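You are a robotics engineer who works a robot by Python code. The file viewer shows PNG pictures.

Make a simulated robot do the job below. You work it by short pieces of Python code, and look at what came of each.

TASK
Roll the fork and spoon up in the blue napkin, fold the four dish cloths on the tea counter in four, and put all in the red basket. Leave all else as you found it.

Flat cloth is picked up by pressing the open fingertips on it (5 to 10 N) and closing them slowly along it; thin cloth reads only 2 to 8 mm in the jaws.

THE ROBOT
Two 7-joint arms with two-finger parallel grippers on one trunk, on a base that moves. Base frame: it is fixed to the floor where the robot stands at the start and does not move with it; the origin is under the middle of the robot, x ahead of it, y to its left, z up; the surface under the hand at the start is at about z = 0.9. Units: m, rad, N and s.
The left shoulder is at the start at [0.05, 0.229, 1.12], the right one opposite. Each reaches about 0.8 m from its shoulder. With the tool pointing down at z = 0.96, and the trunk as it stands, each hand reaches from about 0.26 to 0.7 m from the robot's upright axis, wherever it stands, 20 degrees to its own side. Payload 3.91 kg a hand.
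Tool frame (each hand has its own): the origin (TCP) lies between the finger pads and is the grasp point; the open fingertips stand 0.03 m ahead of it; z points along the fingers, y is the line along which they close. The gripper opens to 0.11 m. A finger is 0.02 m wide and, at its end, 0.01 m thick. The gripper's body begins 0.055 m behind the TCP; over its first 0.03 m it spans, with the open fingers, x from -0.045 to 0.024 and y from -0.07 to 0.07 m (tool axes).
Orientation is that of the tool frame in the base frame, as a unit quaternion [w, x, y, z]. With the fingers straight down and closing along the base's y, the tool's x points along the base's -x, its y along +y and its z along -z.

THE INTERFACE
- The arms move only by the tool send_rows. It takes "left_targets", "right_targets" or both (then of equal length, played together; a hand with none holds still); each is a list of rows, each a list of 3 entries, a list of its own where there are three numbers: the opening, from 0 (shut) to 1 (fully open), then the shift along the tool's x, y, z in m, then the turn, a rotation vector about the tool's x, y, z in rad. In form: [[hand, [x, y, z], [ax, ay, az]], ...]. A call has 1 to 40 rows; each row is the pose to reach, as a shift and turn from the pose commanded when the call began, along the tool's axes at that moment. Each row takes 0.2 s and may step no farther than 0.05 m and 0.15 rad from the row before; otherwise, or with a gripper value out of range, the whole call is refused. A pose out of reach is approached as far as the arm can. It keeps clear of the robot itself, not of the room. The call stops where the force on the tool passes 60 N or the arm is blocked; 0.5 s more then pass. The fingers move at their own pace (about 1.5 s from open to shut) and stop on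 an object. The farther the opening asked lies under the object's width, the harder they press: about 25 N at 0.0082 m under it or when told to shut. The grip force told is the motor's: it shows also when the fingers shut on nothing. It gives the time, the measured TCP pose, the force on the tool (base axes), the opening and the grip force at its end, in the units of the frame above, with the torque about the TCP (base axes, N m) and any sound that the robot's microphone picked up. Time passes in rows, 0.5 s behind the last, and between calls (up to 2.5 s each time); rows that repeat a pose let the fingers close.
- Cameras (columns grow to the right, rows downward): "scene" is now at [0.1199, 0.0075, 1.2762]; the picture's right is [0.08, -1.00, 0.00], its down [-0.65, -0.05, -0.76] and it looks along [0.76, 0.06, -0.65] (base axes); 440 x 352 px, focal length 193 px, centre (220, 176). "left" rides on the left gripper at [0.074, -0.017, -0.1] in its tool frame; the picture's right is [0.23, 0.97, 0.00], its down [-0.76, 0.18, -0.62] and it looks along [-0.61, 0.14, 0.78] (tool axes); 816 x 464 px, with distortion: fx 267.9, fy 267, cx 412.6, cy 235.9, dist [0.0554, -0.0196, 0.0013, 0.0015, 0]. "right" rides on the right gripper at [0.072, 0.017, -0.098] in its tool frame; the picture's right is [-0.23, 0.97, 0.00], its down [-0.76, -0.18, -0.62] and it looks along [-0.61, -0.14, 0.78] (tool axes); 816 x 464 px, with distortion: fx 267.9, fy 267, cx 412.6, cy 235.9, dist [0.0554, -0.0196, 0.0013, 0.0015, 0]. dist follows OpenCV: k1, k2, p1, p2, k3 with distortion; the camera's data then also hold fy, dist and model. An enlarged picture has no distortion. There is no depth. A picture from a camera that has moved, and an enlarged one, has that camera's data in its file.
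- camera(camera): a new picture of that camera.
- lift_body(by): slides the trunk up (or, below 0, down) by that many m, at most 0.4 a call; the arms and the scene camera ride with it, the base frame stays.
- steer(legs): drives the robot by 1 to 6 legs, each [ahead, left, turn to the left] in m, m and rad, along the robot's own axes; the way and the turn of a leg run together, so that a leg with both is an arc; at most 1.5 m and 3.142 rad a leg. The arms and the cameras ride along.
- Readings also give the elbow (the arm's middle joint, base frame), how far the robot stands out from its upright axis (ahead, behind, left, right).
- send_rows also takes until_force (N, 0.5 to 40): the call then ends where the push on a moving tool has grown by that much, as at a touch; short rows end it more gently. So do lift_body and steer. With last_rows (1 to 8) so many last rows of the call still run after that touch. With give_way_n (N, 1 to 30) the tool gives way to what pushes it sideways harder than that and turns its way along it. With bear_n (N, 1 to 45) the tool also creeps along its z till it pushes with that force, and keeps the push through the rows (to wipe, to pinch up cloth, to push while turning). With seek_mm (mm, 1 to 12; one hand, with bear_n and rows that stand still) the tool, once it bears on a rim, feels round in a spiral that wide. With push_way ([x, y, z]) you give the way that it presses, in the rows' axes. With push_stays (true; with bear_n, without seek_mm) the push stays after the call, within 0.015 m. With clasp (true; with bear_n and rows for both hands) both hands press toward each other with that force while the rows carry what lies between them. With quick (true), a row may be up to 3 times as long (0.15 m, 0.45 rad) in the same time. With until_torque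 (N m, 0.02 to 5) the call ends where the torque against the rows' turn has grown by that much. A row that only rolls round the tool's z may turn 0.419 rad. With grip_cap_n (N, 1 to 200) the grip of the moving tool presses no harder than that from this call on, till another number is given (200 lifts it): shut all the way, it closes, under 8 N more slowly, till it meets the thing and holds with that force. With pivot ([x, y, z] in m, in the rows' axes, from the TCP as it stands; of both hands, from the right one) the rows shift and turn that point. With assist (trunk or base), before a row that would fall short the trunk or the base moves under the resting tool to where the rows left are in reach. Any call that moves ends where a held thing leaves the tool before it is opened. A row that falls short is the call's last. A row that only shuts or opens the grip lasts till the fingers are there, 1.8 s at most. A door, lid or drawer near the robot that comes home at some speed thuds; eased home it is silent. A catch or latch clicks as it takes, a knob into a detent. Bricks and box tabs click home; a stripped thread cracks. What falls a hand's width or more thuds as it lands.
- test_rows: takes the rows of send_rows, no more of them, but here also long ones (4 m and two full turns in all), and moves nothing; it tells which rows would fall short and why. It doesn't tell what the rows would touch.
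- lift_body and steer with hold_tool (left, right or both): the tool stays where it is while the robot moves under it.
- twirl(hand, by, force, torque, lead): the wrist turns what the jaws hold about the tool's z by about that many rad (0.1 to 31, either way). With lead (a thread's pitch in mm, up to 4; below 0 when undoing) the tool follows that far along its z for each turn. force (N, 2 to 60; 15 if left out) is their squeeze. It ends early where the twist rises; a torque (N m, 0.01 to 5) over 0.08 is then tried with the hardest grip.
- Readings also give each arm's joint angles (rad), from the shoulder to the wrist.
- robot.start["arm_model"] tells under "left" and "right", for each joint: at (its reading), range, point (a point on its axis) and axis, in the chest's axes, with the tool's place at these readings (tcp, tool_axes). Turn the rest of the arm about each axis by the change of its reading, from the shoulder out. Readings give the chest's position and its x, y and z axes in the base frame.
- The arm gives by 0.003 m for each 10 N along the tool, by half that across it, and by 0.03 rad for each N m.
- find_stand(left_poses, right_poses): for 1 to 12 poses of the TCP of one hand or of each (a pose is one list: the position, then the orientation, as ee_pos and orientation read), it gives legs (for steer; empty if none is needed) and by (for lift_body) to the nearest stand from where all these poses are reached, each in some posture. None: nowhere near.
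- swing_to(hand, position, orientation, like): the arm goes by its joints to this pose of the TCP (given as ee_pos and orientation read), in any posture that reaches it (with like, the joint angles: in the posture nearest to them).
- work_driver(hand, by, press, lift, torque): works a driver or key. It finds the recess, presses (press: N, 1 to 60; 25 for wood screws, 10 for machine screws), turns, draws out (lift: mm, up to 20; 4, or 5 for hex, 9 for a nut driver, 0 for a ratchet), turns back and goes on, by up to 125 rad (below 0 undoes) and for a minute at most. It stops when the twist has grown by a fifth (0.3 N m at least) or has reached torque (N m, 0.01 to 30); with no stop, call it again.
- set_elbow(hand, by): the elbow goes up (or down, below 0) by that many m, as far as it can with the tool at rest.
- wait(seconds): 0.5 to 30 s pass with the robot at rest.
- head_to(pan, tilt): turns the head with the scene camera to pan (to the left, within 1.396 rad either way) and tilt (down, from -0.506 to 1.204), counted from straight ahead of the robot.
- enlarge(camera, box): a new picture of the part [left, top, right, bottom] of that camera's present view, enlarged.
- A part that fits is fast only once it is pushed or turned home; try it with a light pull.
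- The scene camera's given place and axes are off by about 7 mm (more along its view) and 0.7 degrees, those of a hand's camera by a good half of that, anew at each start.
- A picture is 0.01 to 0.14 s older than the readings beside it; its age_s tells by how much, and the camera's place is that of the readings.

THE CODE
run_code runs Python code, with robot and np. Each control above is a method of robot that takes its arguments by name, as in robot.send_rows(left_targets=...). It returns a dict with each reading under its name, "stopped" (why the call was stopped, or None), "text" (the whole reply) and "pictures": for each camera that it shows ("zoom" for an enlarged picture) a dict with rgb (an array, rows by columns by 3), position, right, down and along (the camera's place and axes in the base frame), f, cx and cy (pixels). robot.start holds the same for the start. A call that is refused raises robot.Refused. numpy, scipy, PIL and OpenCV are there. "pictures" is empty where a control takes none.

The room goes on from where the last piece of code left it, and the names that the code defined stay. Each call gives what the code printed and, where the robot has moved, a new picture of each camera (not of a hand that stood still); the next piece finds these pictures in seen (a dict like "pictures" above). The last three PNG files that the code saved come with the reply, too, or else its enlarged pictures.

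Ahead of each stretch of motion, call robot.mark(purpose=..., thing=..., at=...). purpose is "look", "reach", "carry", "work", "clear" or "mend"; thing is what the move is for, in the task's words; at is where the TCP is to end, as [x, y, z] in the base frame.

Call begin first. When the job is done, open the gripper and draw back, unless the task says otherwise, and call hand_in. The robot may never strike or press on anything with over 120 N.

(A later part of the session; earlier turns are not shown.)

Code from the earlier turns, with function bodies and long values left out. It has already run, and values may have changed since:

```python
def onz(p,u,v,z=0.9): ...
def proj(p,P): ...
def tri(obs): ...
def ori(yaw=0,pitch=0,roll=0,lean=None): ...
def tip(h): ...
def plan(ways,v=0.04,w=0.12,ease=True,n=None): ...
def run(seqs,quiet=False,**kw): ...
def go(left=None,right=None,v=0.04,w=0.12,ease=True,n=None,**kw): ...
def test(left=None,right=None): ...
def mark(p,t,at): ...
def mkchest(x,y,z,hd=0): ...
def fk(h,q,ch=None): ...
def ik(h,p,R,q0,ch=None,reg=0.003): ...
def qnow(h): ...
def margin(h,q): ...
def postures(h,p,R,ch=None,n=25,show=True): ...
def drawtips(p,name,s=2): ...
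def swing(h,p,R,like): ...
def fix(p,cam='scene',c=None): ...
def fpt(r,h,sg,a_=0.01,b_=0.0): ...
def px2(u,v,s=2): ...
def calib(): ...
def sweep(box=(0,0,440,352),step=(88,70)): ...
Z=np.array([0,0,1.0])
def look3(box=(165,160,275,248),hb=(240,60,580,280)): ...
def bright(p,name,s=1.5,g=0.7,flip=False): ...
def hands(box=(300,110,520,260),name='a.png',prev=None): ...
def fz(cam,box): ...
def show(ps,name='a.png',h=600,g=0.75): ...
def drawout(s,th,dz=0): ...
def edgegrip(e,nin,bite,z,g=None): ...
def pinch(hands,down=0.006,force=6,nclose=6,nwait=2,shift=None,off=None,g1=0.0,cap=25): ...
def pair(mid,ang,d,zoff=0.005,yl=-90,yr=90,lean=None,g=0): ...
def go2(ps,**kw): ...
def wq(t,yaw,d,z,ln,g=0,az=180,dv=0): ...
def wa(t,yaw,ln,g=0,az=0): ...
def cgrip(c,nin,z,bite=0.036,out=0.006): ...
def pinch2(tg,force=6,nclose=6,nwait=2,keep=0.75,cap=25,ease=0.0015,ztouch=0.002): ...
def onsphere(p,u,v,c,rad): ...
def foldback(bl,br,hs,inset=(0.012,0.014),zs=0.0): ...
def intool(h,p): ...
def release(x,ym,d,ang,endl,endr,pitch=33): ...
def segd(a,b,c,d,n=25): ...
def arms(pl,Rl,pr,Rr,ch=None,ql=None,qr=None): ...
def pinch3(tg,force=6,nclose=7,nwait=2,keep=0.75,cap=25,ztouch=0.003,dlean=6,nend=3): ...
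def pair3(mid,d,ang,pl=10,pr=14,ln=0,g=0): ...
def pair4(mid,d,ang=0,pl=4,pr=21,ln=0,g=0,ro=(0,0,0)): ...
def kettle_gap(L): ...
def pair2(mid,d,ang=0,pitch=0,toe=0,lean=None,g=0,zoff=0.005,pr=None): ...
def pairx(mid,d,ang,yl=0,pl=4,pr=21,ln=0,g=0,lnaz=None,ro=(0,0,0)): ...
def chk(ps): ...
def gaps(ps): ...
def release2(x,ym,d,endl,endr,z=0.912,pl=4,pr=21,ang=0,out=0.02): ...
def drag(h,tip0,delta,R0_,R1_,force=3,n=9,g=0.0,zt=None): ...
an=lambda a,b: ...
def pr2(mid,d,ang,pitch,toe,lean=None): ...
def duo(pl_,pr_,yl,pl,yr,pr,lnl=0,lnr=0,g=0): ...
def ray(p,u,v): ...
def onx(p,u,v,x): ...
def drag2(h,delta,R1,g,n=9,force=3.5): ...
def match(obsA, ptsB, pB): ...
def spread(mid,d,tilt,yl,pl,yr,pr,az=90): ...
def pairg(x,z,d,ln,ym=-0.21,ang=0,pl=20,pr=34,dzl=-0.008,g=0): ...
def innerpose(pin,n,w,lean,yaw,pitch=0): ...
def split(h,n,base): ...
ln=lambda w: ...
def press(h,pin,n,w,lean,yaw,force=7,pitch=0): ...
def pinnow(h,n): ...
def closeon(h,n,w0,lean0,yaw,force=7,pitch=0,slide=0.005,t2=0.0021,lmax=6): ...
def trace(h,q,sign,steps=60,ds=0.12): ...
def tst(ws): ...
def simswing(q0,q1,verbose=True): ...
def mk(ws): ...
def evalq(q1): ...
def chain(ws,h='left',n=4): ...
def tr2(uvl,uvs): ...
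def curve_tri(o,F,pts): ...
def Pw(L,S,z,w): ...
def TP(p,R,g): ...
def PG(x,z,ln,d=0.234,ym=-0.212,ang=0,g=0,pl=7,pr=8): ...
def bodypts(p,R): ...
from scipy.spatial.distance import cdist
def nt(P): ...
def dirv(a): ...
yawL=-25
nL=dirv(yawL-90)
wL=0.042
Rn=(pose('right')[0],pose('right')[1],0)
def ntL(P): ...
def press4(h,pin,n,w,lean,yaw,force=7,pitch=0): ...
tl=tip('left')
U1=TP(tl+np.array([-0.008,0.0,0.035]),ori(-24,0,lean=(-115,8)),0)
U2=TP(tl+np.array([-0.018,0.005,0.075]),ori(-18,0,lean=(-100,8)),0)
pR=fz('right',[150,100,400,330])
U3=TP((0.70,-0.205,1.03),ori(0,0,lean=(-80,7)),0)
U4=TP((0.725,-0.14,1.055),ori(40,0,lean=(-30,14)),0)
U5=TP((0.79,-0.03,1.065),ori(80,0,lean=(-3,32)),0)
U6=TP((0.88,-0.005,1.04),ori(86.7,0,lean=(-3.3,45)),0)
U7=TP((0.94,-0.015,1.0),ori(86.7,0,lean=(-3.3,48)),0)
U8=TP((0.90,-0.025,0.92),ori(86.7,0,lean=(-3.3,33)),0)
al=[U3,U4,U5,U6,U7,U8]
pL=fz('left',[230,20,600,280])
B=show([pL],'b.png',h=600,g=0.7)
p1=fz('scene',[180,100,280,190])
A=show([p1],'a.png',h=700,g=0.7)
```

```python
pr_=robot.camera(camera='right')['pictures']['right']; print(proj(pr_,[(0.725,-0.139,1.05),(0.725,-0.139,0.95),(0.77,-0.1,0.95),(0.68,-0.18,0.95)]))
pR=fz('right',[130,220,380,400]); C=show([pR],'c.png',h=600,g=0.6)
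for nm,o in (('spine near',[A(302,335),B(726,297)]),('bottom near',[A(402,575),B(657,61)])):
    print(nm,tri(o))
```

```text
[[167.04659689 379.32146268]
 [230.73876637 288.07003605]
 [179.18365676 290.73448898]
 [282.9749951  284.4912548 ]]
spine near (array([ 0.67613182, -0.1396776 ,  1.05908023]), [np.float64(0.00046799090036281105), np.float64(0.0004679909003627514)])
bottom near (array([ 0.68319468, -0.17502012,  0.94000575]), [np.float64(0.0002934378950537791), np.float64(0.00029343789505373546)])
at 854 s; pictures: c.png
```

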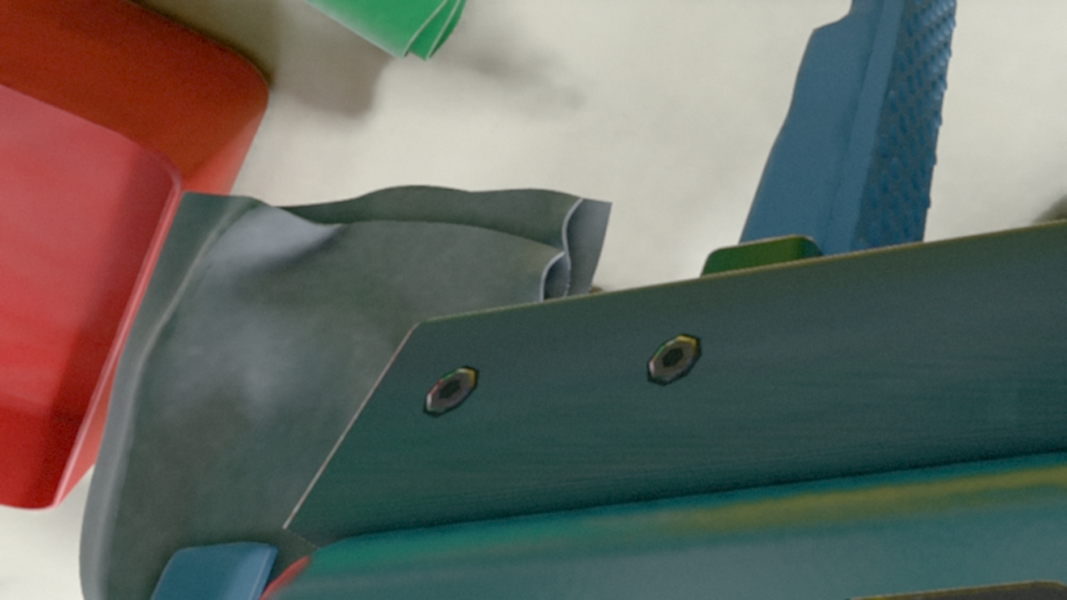

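```python
yB=86.7; aB=-3.3
def BP(x,y,z,ln,g=0): return TP((x,y,z),ori(yB,0,lean=(aB,ln)),g)
U5=TP((0.785,-0.04,1.08),ori(78,0,lean=(-5,31)),0); U6=BP(0.87,-0.01,1.062,44); U7=BP(0.925,-0.015,1.018,48)
r=go(left=[U5,U6,U7],v=0.028,w=0.11)
pL=fz('left',[230,20,600,280]); B=show([pL],'b.png',h=600,g=0.7)
p1=fz('scene',[110,80,230,170]); A=show([p1],'a.png',h=700,g=0.7)
pR=fz('right',[0,140,230,400]); C=show([pR],'c.png',h=600,g=0.6)
```

```text
t=857.2 stopped=None
 left tcp [ 0.9032 -0.0136  1.0376] tip [ 0.9255 -0.015   1.0175] F [0.1, -0.4, 0.0] w 0.0036 gf 5.1 elbow [0.5102, 0.1581, 1.1451] q [ 1.33  0.34 -1.24  1.03  0.74 -0.97  2.28]
  | left joints allow a turn about the tool's z of: [5.585, -1.571] stops so far: 2
at 858 s; pictures: scene, left, b.png, a.png, c.png
```

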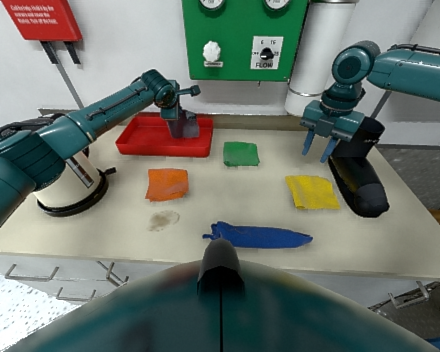

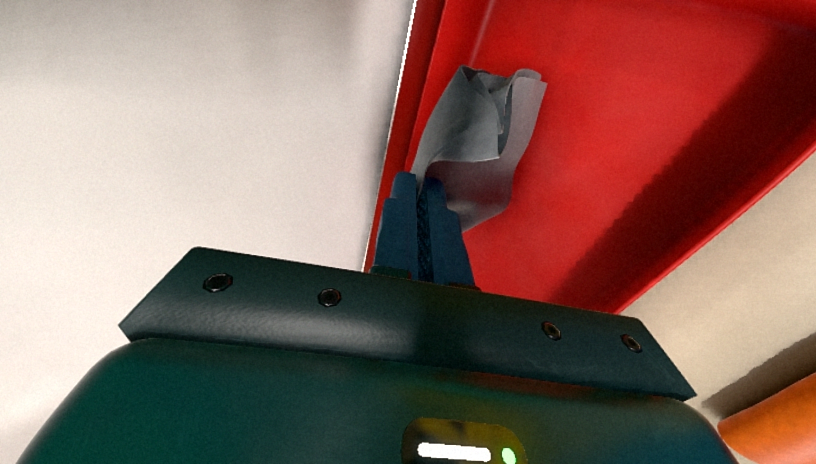

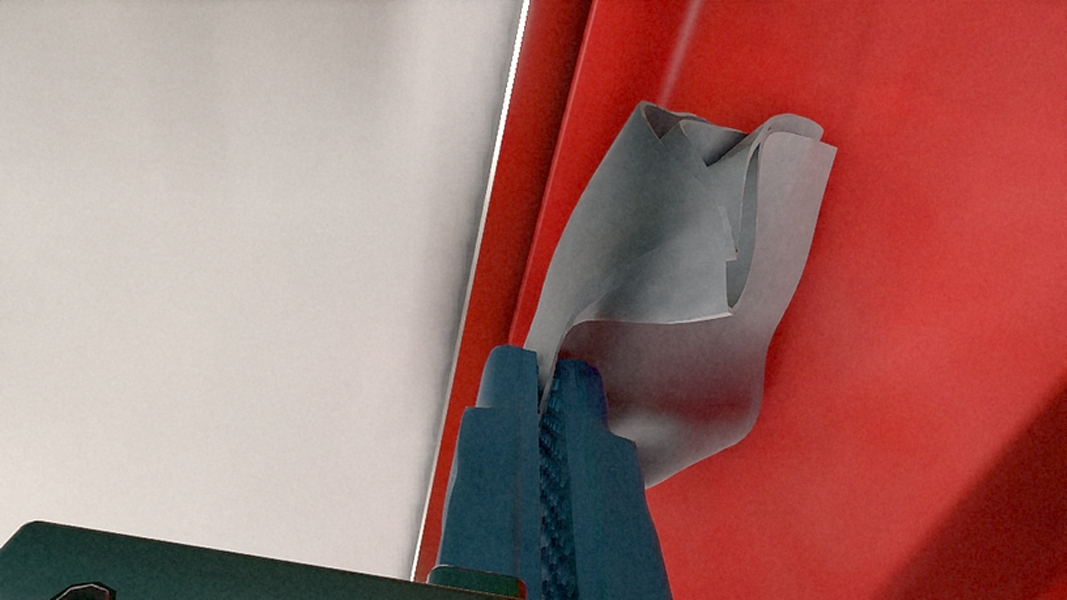

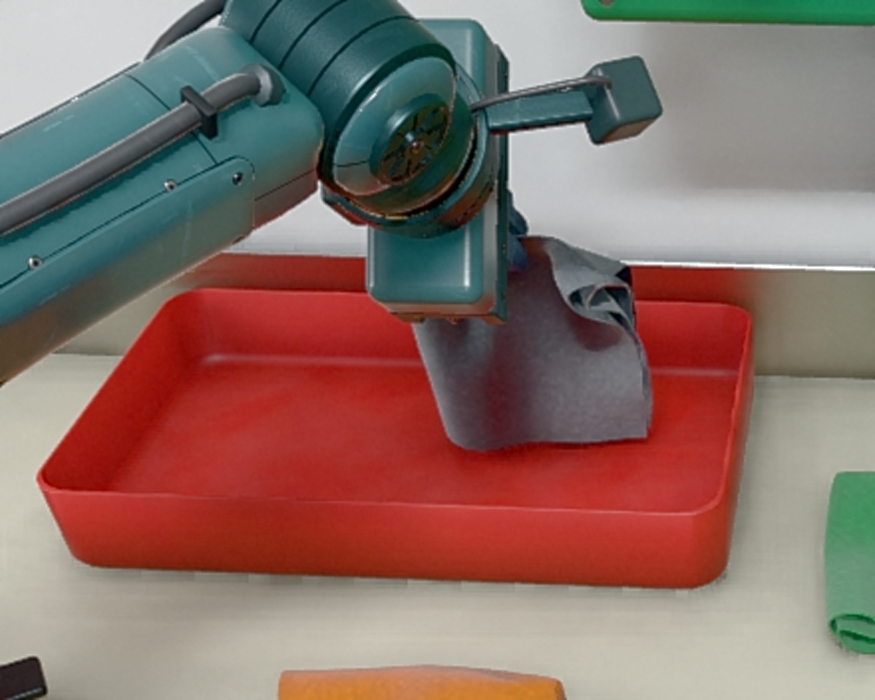

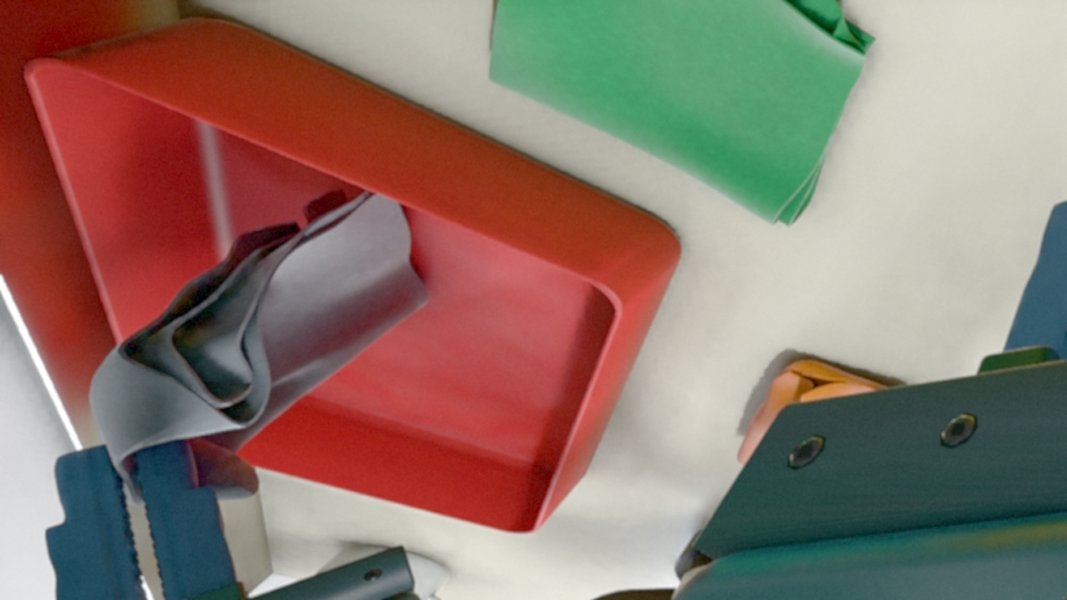

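```python
for nm,o in (('low right',[A(647,438),B(836,147)]),('low left',[A(462,449),B(752,435),C(428,298)]),('spine right',[A(575,315),B(730,316),C(243,427)]),('top hem',[A(630,268),B(644,101),C(120,347)])):
    X,e=tri(o); print(nm,np.round(X,4),np.round(e,4))
```

```text
low right [ 0.9303 -0.0726  0.8983] [0.0001 0.0001]
low left [0.9174 0.0258 0.897 ] [0.0028 0.0014 0.0016]
spine right [ 0.8865 -0.048   1.0057] [0.0053 0.0034 0.0032]
top hem [ 0.9216 -0.0748  1.0049] [0.0016 0.0025 0.002 ]
at 858 s; pictures: none, as the robot has not moved
```

```python
al=[BP(0.935,-0.017,1.03,52),BP(0.970,-0.02,1.026,58),BP(0.964,-0.022,1.007,56),BP(0.925,-0.022,1.000,45)]
print([np.round(p[0]+p[1].apply([0.084,-0.019,-0.113]),3) for p in al])
t=test(left=al)
if 'every row' in t['text']:
    r=go(left=al,v=[0.014,0.016,0.012,0.016],w=0.07)
    pL=fz('left',[230,20,600,280]); B=show([pL],'b.png',h=600,g=0.7)
    p1=fz('scene',[110,80,230,170]); A=show([p1],'a.png',h=700,g=0.7)
    pR=fz('right',[0,140,230,400]); C=show([pR],'c.png',h=600,g=0.6)
```

```text
[array([ 0.829, -0.095,  1.133]), array([ 0.854, -0.097,  1.118]), array([ 0.851, -0.1  ,  1.103]), array([ 0.833, -0.101,  1.115])]
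every row is in reach
t=860.1 stopped=None
 left tcp [ 0.9034 -0.0212  1.0216] tip [ 0.9245 -0.0224  1.0003] F [-0.1, 0.2, 0.0] w 0.0036 gf 5.5 elbow [0.5142, 0.144, 1.1429] q [ 1.33  0.3  -1.25  0.96  0.77 -0.99  2.26]
  | left joints allow a turn about the tool's z of: [5.411, -1.571] stops so far: 2
at 861 s; pictures: scene, left, b.png, a.png, c.png
```

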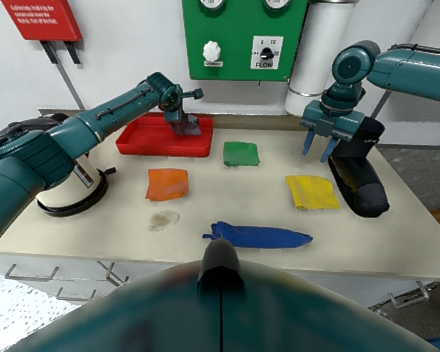

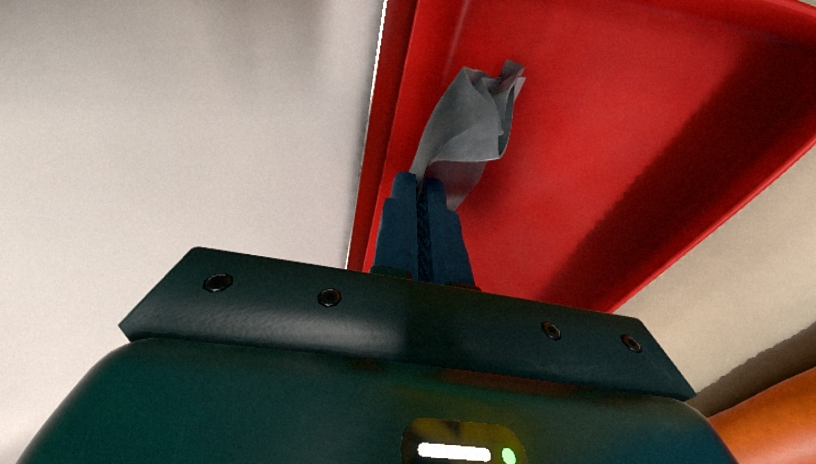

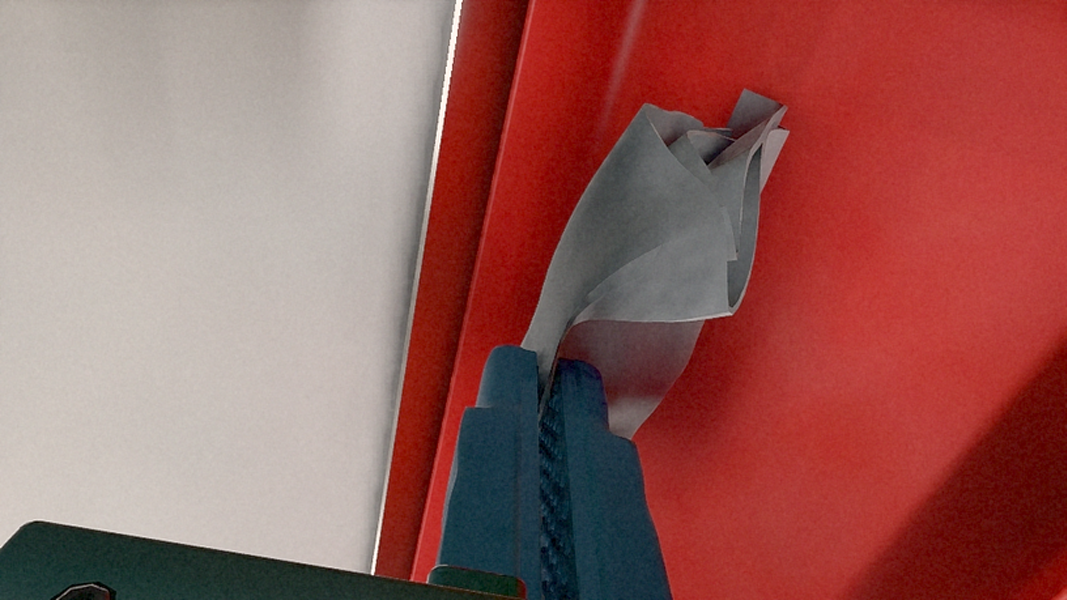

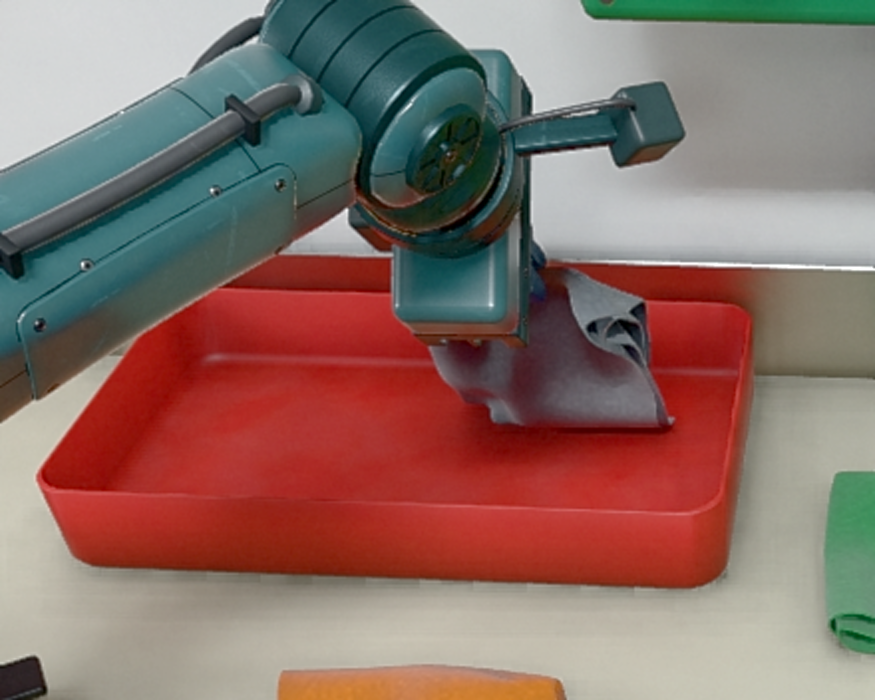

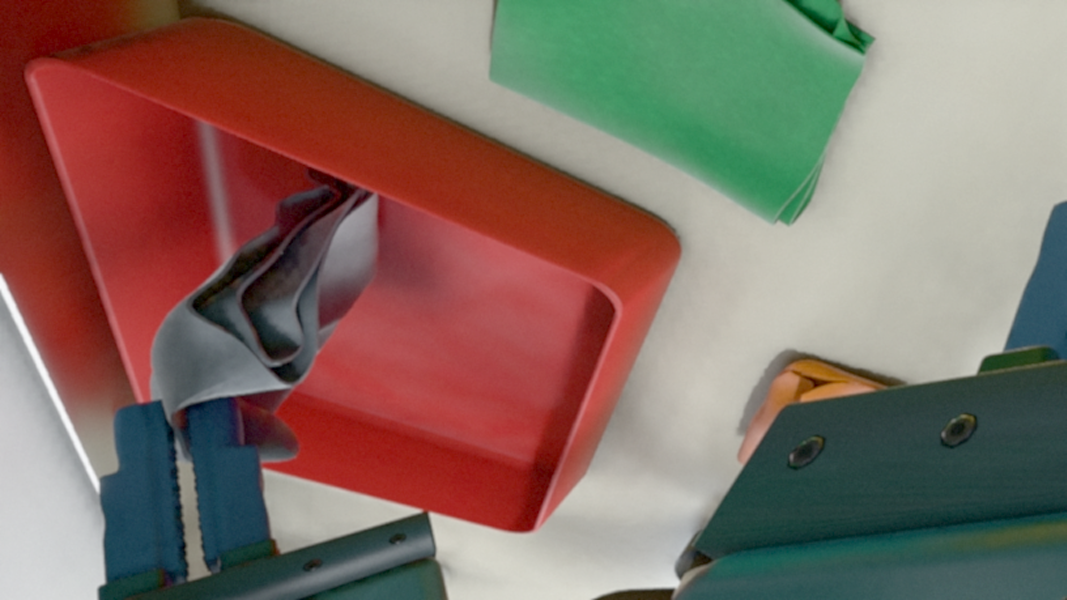

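```python
print(np.round(onz(*A(580,428),0.898),4),np.round(onz(*A(670,425),0.898),4),np.round(onz(*A(492,422),0.898),4),np.round(onz(*B(745,91),0.899),4),np.round(onz(*B(789,130),0.899),4))
al=[BP(0.898,-0.024,0.982,37),BP(0.877,-0.026,0.955,29),BP(0.864,-0.027,0.932,24)]
t=test(left=al)
if 'every row' in t['text']:
    r=go(left=al,v=0.013,w=0.07)
    pL=fz('left',[230,20,600,280]); B=show([pL],'b.png',h=600,g=0.7)
    p1=fz('scene',[110,80,230,170]); A=show([p1],'a.png',h=700,g=0.7)
    pR=fz('right',[0,140,230,400]); C=show([pR],'c.png',h=600,g=0.6)
```

```text
[ 0.9396 -0.0347  0.898 ] [ 0.9427 -0.0847  0.898 ] [0.9451 0.0152 0.898 ] [ 0.9492 -0.0879  0.899 ] [ 0.9314 -0.0814  0.899 ]
every row is in reach
t=862.6 stopped=None
 left tcp [ 0.8517 -0.0267  0.9593] tip [ 0.8639 -0.0274  0.9319] F [0.2, 0.1, 0.1] w 0.0034 gf 5.2 elbow [0.5141, 0.1281, 1.1301] q [ 1.28  0.24 -1.22  0.88  0.96 -1.24  2.13]
  | left joints allow a turn about the tool's z of: [5.236, -0.873] stops so far: 2
at 863 s; pictures: scene, left, b.png, a.png, c.png
```

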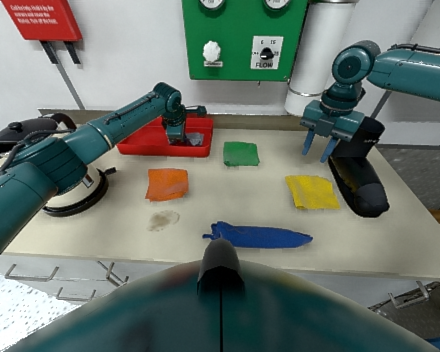

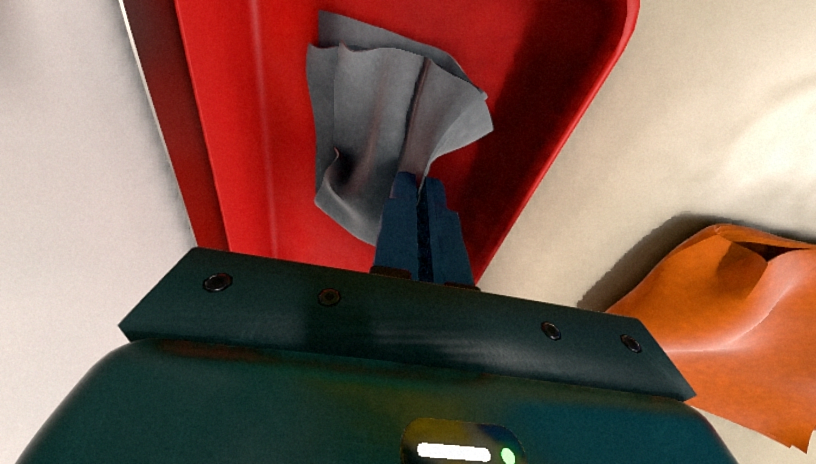

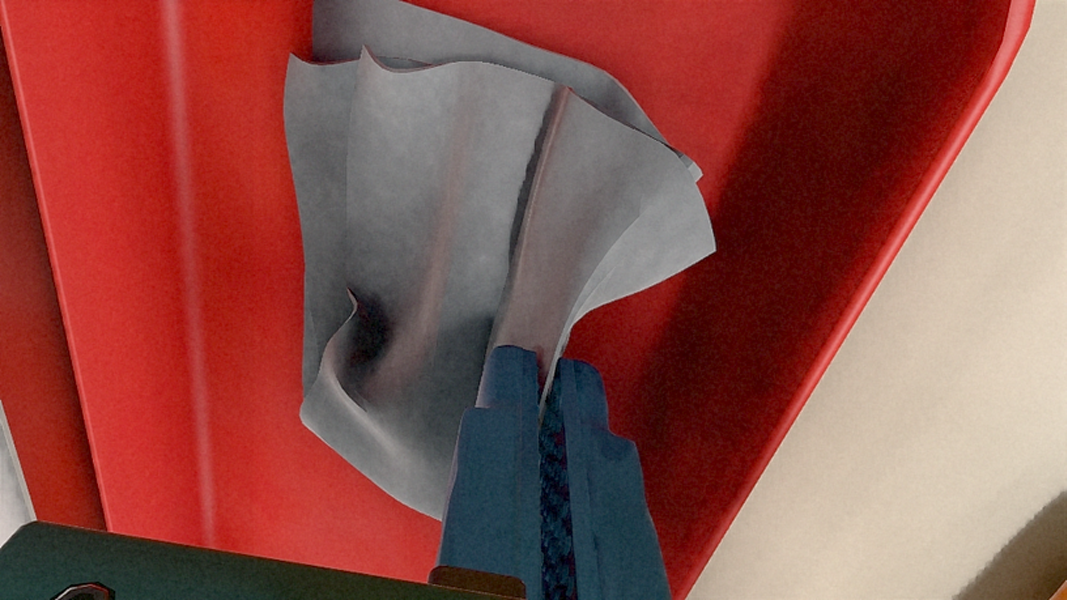

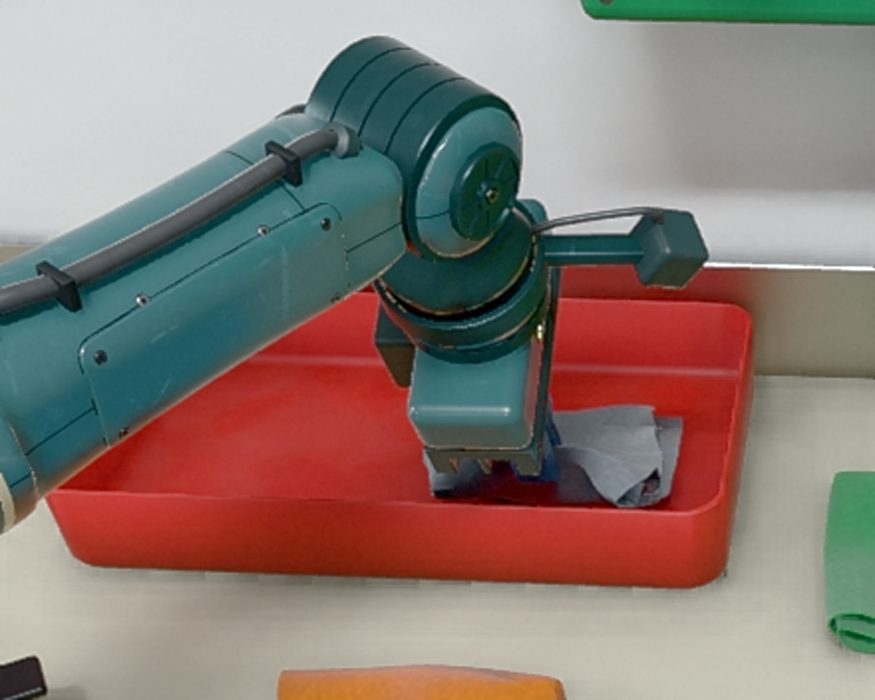

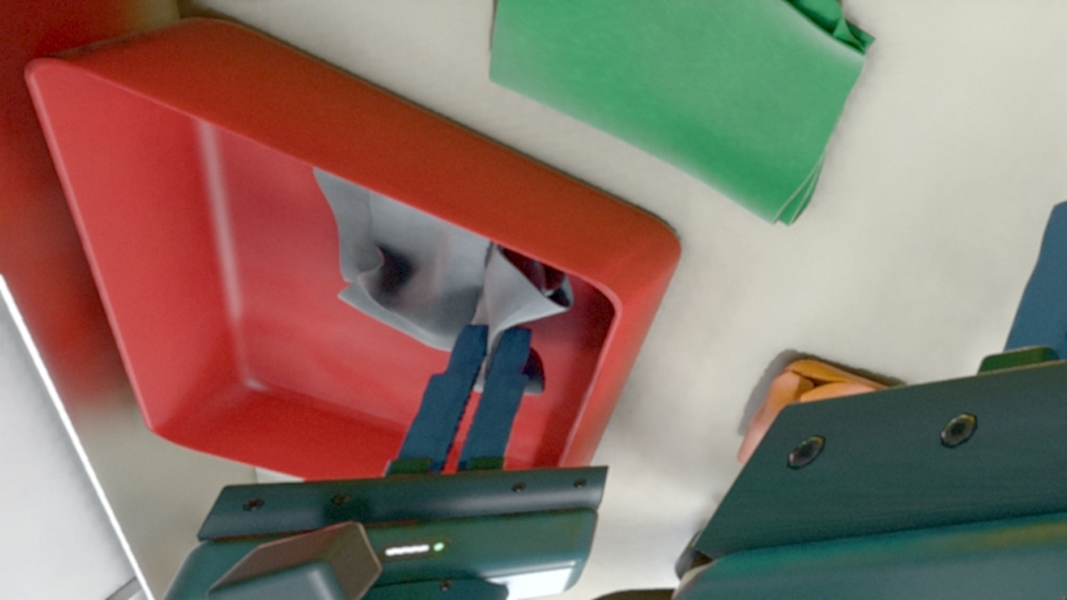

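```python
print('end',np.round(onz(*B(290,53),0.905),4),np.round(onz(*B(302,420),0.905),4),'wing',tri([B(716,251),C(567,308)])[0])
a=BP(0.854,-0.028,0.911,18); b=BP(0.854,-0.028,0.911,18,0.11); c_=BP(0.850,-0.028,0.916,15,0.11); e_=BP(0.842,-0.028,0.945,14,0.14); f_=TP((0.82,-0.06,0.995),ori(70,0,lean=(-3,12)),0.25); g_=TP((0.80,-0.14,1.0),ori(30,10,lean=(-10,6)),0.36)
al=[a,b,c_,e_,f_,g_]; t=test(left=al); print(gaps([(p,Rn) for p in al]))
```

```text
end [ 0.9532 -0.0795  0.905 ] [0.9551 0.0298 0.905 ] wing [ 0.83377527 -0.06834623  0.92733199]
every row is in reach
[(np.float64(0.404), np.float64(0.143), np.float64(0.0)), (np.float64(0.404), np.float64(0.143), np.float64(0.0)), (np.float64(0.404), np.float64(0.151), np.float64(0.0)), (np.float64(0.399), np.float64(0.147), np.float64(0.0)), (np.float64(0.362), np.float64(0.16), np.float64(0.0)), (np.float64(0.26), np.float64(0.206), np.float64(0.0))]
at 863 s; pictures: scene
```

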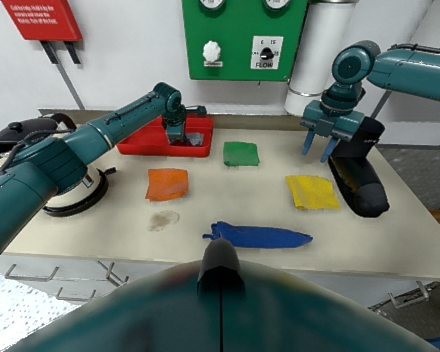

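```python
r=go(left=[a],v=0.009,quiet=True); print(r['stopped'],r['left_ft_force'])
f_=TP((0.815,-0.065,1.0),ori(68,3,lean=(-3,12)),0.25)
mark('clear','grey dish cloth',f_[0])
seq=plan({'left':[c_,e_,f_]},v=[0.005,0.015,0.03],w=0.12)
seq['left']=[b,b]+[(p,R,max(g,0.11)) for p,R,g in seq['left'][1:]]
r=run(seq)
pL=fz('left',[200,60,560,300]); B=show([pL],'b.png',h=600,g=0.7)
p1=fz('scene',[110,80,230,170]); A=show([p1],'a.png',h=700,g=0.7)
pR=fz('right',[0,140,230,400]); C=show([pR],'c.png',h=600,g=0.6)
```

```text
None [-0.2, -0.7, 0.9]
t=865.9 stopped=None
 left tcp [ 0.8071 -0.0665  1.0291] tip [ 0.814  -0.0652  0.9999] F [0.1, -0.2, 0.3] w 0.0256 gf 0.1 elbow [0.5259, 0.1061, 1.1738] q [ 1.44  0.17 -1.25  0.93  1.1  -1.57  1.89]
  | left joints allow a turn about the tool's z of: [4.887, -1.222] stops so far: 2
at 866 s; pictures: scene, left, b.png, a.png, c.png
```

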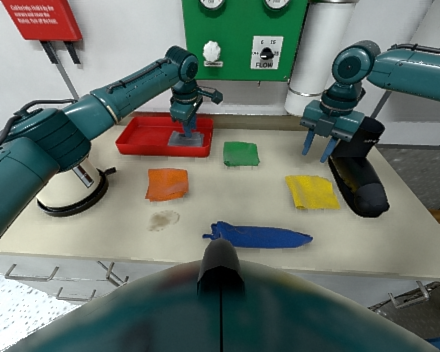

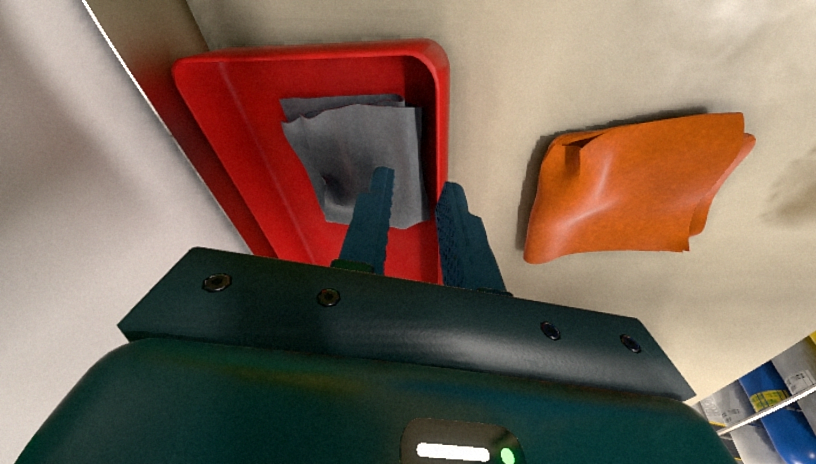

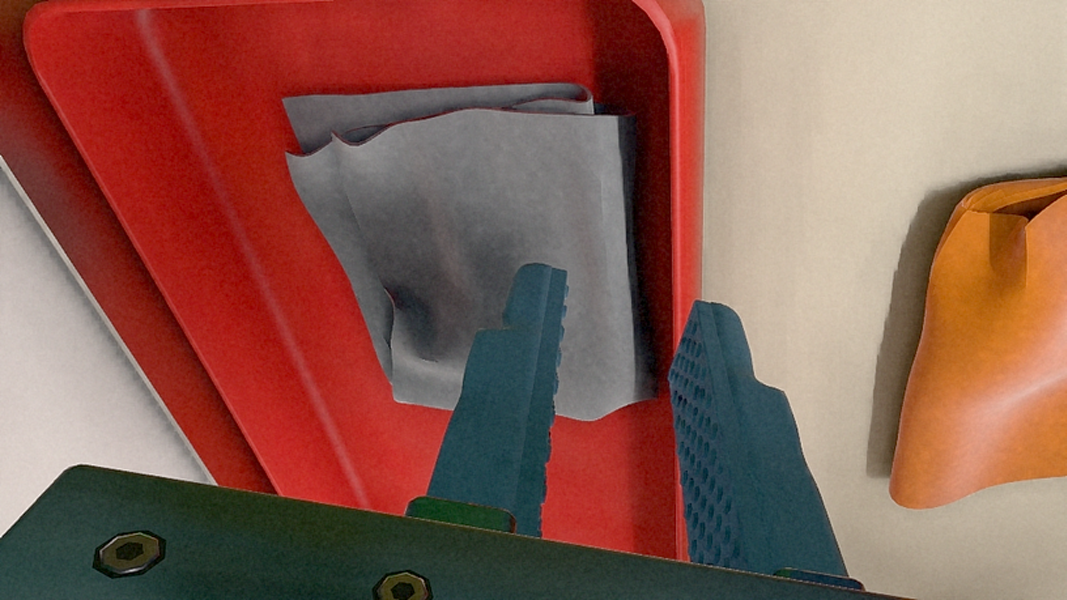

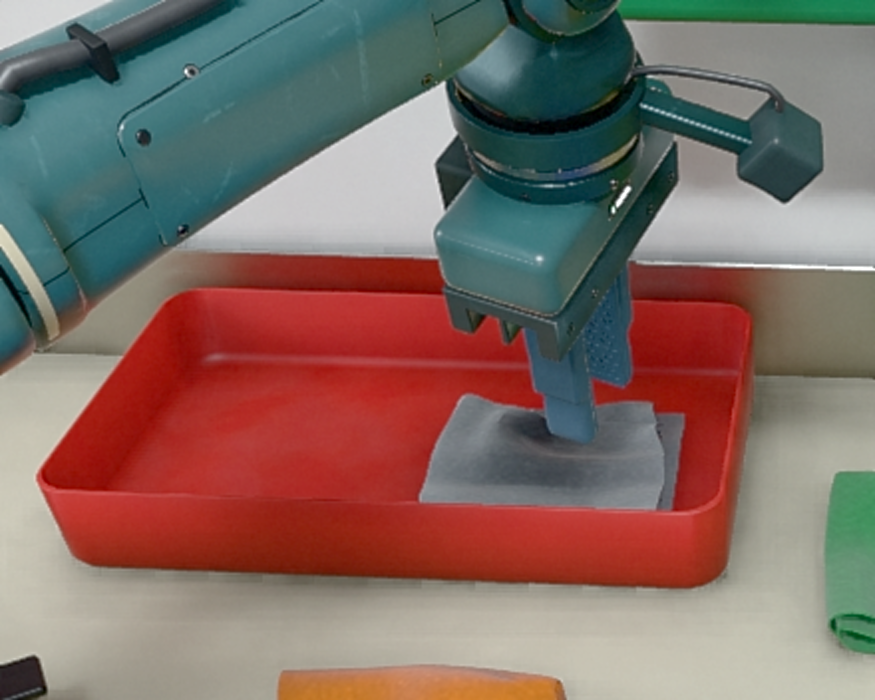

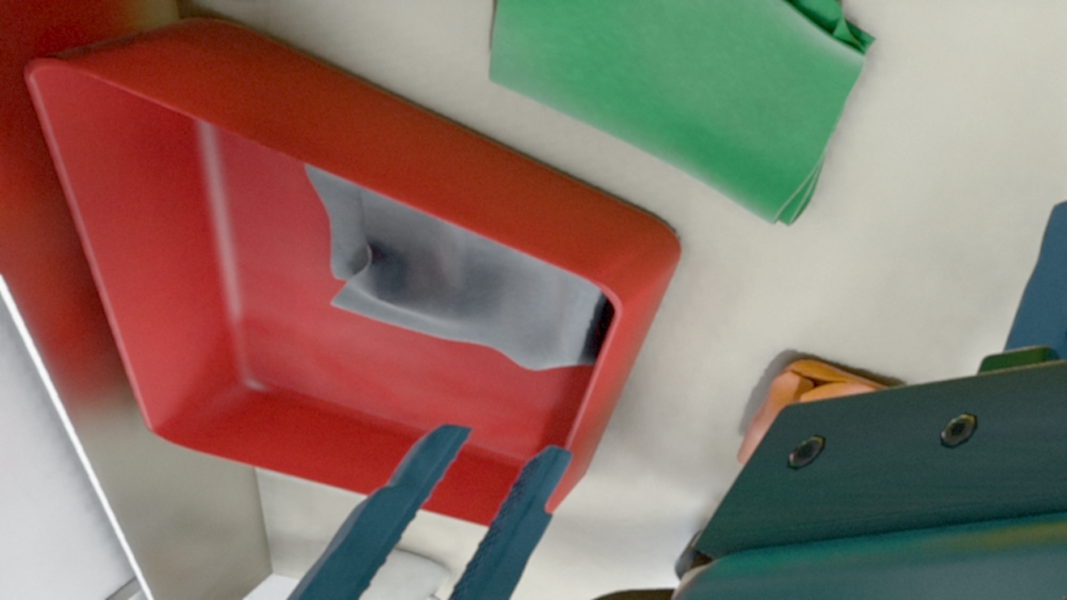

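```python
pL=fz('left',[265,80,440,150]); B2=show([pL],'b.png',h=700,g=0.7)
for nm,uv,z in (('2nd corner',(283,98),0.902),('3rd',(286,153),0.906),('4th',(333,132),0.91),('inner fold',(592,95),0.905),('outer fold',(634,116),0.905),('fold left',(657,398),0.905),('far left',(393,400),0.912)):
    print(nm,np.round(onz(*B(*uv),z),3))
p1=fz('scene',[215,130,345,220]); A=show([p1],'a.png',h=800,g=0.7)
pR=fz('right',[60,30,290,260]); C=show([pR],'c.png',h=600,g=0.6)
```

```text
2nd corner [ 0.951 -0.096  0.902]
3rd [ 0.957 -0.079  0.906]
4th [ 0.931 -0.086  0.91 ]
inner fold [ 0.84  -0.088  0.905]
outer fold [ 0.827 -0.081  0.905]
fold left [0.833 0.032 0.905]
far left [0.955 0.03  0.912]
at 866 s; pictures: b.png, a.png, c.png
```

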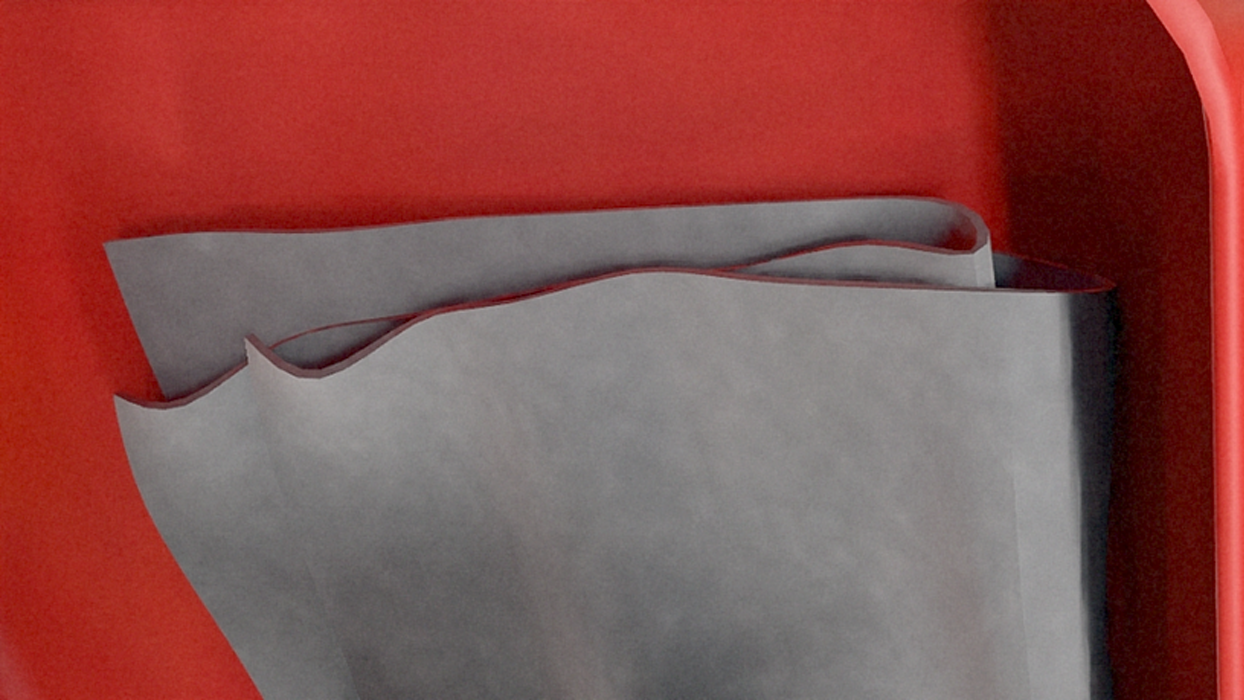

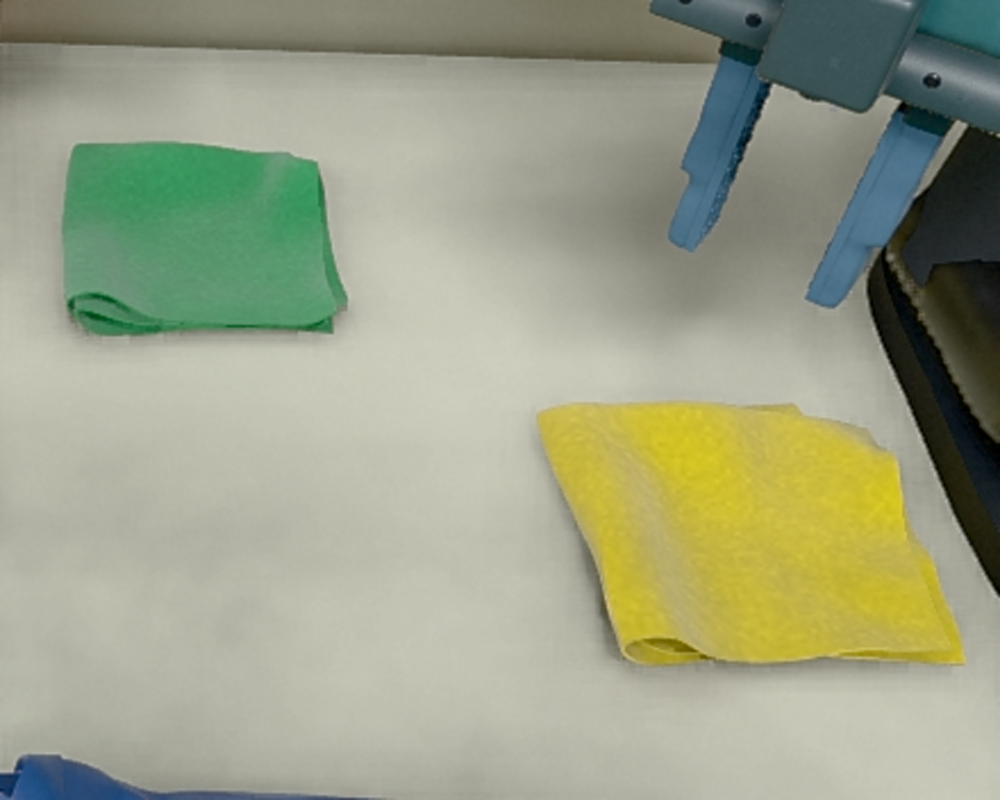

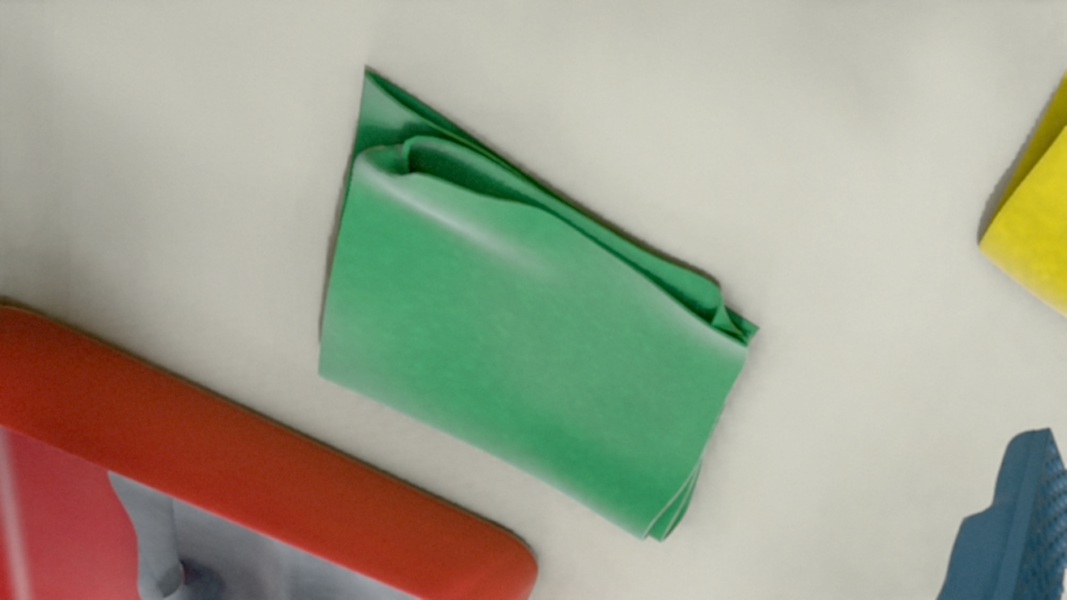

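```python
for nm,uv,z in (('near',(68,303),0.905),('mid',(63,225),0.905),('far',(73,146),0.905),('endN',(333,332),0.895),('endF',(318,162),0.905)): print('green',nm,np.round(onz(*A(*uv),z),4))
for nm,uv,z in (('near',(622,648),0.905),('mid',(590,545),0.905),('far',(538,415),0.905),('endN',(963,662),0.895),('endF',(897,455),0.905)): print('yellow',nm,np.round(onz(*A(*uv),z),4))
print('green Rcam',np.round(onz(*C(645,538),0.91),4),np.round(onz(*C(320,374),0.908),4))
yawL=-2; pitL=25; nL=dirv(yawL-90); wL=0.046
sp=np.array([0.828,-0.170,0.901]); pin=sp+nL*0.034
P1=innerpose(pin+0.07*Z+np.array([-0.004,0.012,0]),nL,wL,2,yawL+12,20); P2=innerpose(pin+0.032*Z,nL,wL,3.4,yawL,pitL); P3=innerpose(pin,nL,wL,3.4,yawL,pitL); P4=innerpose(pin,nL,0,8,yawL,pitL)
def SP(x,y,z,ln,g=0,yaw=-3,pit=25): return TP((x,y,z),ori(yaw,pit,lean=(yaw-90,ln)),g)
al=[P1,P2,P3,P4,SP(0.835,-0.20,0.96,12),SP(0.86,-0.16,1.0,16),SP(0.885,-0.10,1.0,20),SP(0.89,-0.03,0.975,22),SP(0.893,0.02,0.925,22)]
print(gaps([(p,Rn) for p in al]),[round(cdist(bodypts(*p[:2]),bodypts(*Rn[:2])).min(),3) for p in al])
t=test(left=al); chain([(q[0]+q[1].apply([0,0,0.03]),q[1]) for q in al],'left');
```

```text
green near [ 0.7728 -0.1718  0.905 ]
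green mid [ 0.8272 -0.1702  0.905 ]
green far [ 0.889  -0.1759  0.905 ]
green endN [ 0.7649 -0.2911  0.895 ]
green endF [ 0.8765 -0.2974  0.905 ]
yellow near [ 0.5888 -0.3708  0.905 ]
yellow mid [ 0.6361 -0.3713  0.905 ]
yellow far [ 0.7047 -0.3671  0.905 ]
yellow endN [ 0.5897 -0.5001  0.895 ]
yellow endF [ 0.6829 -0.5085  0.905 ]
green Rcam [ 0.7657 -0.1741  0.91  ] [ 0.8839 -0.1805  0.908 ]
[(np.float64(0.241), np.float64(0.221), np.float64(0.0)), (np.float64(0.254), np.float64(0.201), np.float64(0.0)), (np.float64(0.264), np.float64(0.205), np.float64(0.0)), (np.float64(0.258), np.float64(0.212), np.float64(0.0)), (np.float64(0.264), np.float64(0.198), np.float64(0.0)), (np.float64(0.318), np.float64(0.181), np.float64(0.0)), (np.float64(0.393), np.float64(0.158), np.float64(0.0)), (np.float64(0.467), np.float64(0.113), np.float64(0.0)), (np.float64(0.523), np.float64(0.082), np.float64(0.0))] [np.float64(0.127), np.float64(0.141), np.float64(0.162), np.float64(0.15), np.float64(0.125), np.float64(0.168), np.float64(0.236), np.float64(0.302), np.float64(0.355)]
every row is in reach
[ 1.44 -0.07 -1.4   0.76  1.08 -1.38  1.02] 0.0 [0.525 0.029 1.173]
[ 1.36 -0.02 -1.44  0.84  1.03 -1.2   0.89] 0.0 [0.522 0.046 1.148]
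[ 1.31 -0.04 -1.46  0.79  1.01 -1.14  0.88] 0.0 [0.518 0.039 1.133]
[ 1.3  -0.07 -1.43  0.76  1.03 -1.09  0.88] 0.0 [0.517 0.031 1.13 ]
[ 1.37 -0.   -1.35  0.83  1.11 -1.14  0.84] 0.0 [0.524 0.051 1.153]
[ 1.42  0.07 -1.27  0.8   1.2  -1.16  0.71] 0.0 [0.527 0.075 1.169]
[ 1.4   0.16 -1.19  0.72  1.3  -1.13  0.51] 0.0 [0.525 0.102 1.165]
[ 1.34  0.29 -1.14  0.73  1.37 -1.1   0.36] 0.0 [0.515 0.142 1.149]
[ 1.27  0.32 -1.11  0.61  1.42 -1.04  0.18] 0.0 [0.509 0.151 1.129]
at 866 s; pictures: scene
```

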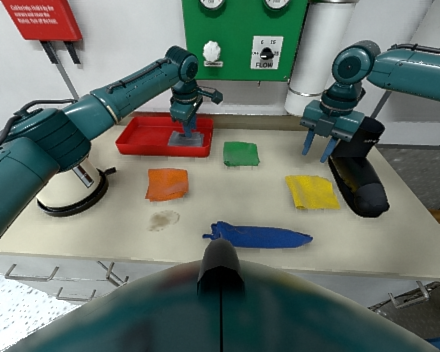

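```python
mark('reach','green dish cloth',P3[0])
Pm=TP((0.815,-0.125,0.99),ori(38,12,lean=(-3,7)),0.36)
r=go(left=[Pm,P1,P2],v=[0.035,0.03,0.018],w=0.13)
pL=fz('left',[230,60,620,280]); B=show([pL],'b.png',h=600,g=0.7)
```

```text
t=868.8 stopped=None
 left tcp [ 0.8146 -0.1787  0.9594] tip [ 0.827  -0.1808  0.9322] F [0.0, -0.2, 0.3] w 0.0457 gf 0.1 elbow [0.5221, 0.0461, 1.1461] q [ 1.36 -0.02 -1.42  0.84  1.03 -1.21  0.87]
  | left joints allow a turn about the tool's z of: [3.84, -2.269] stops so far: 2
at 869 s; pictures: scene, left, b.png
```

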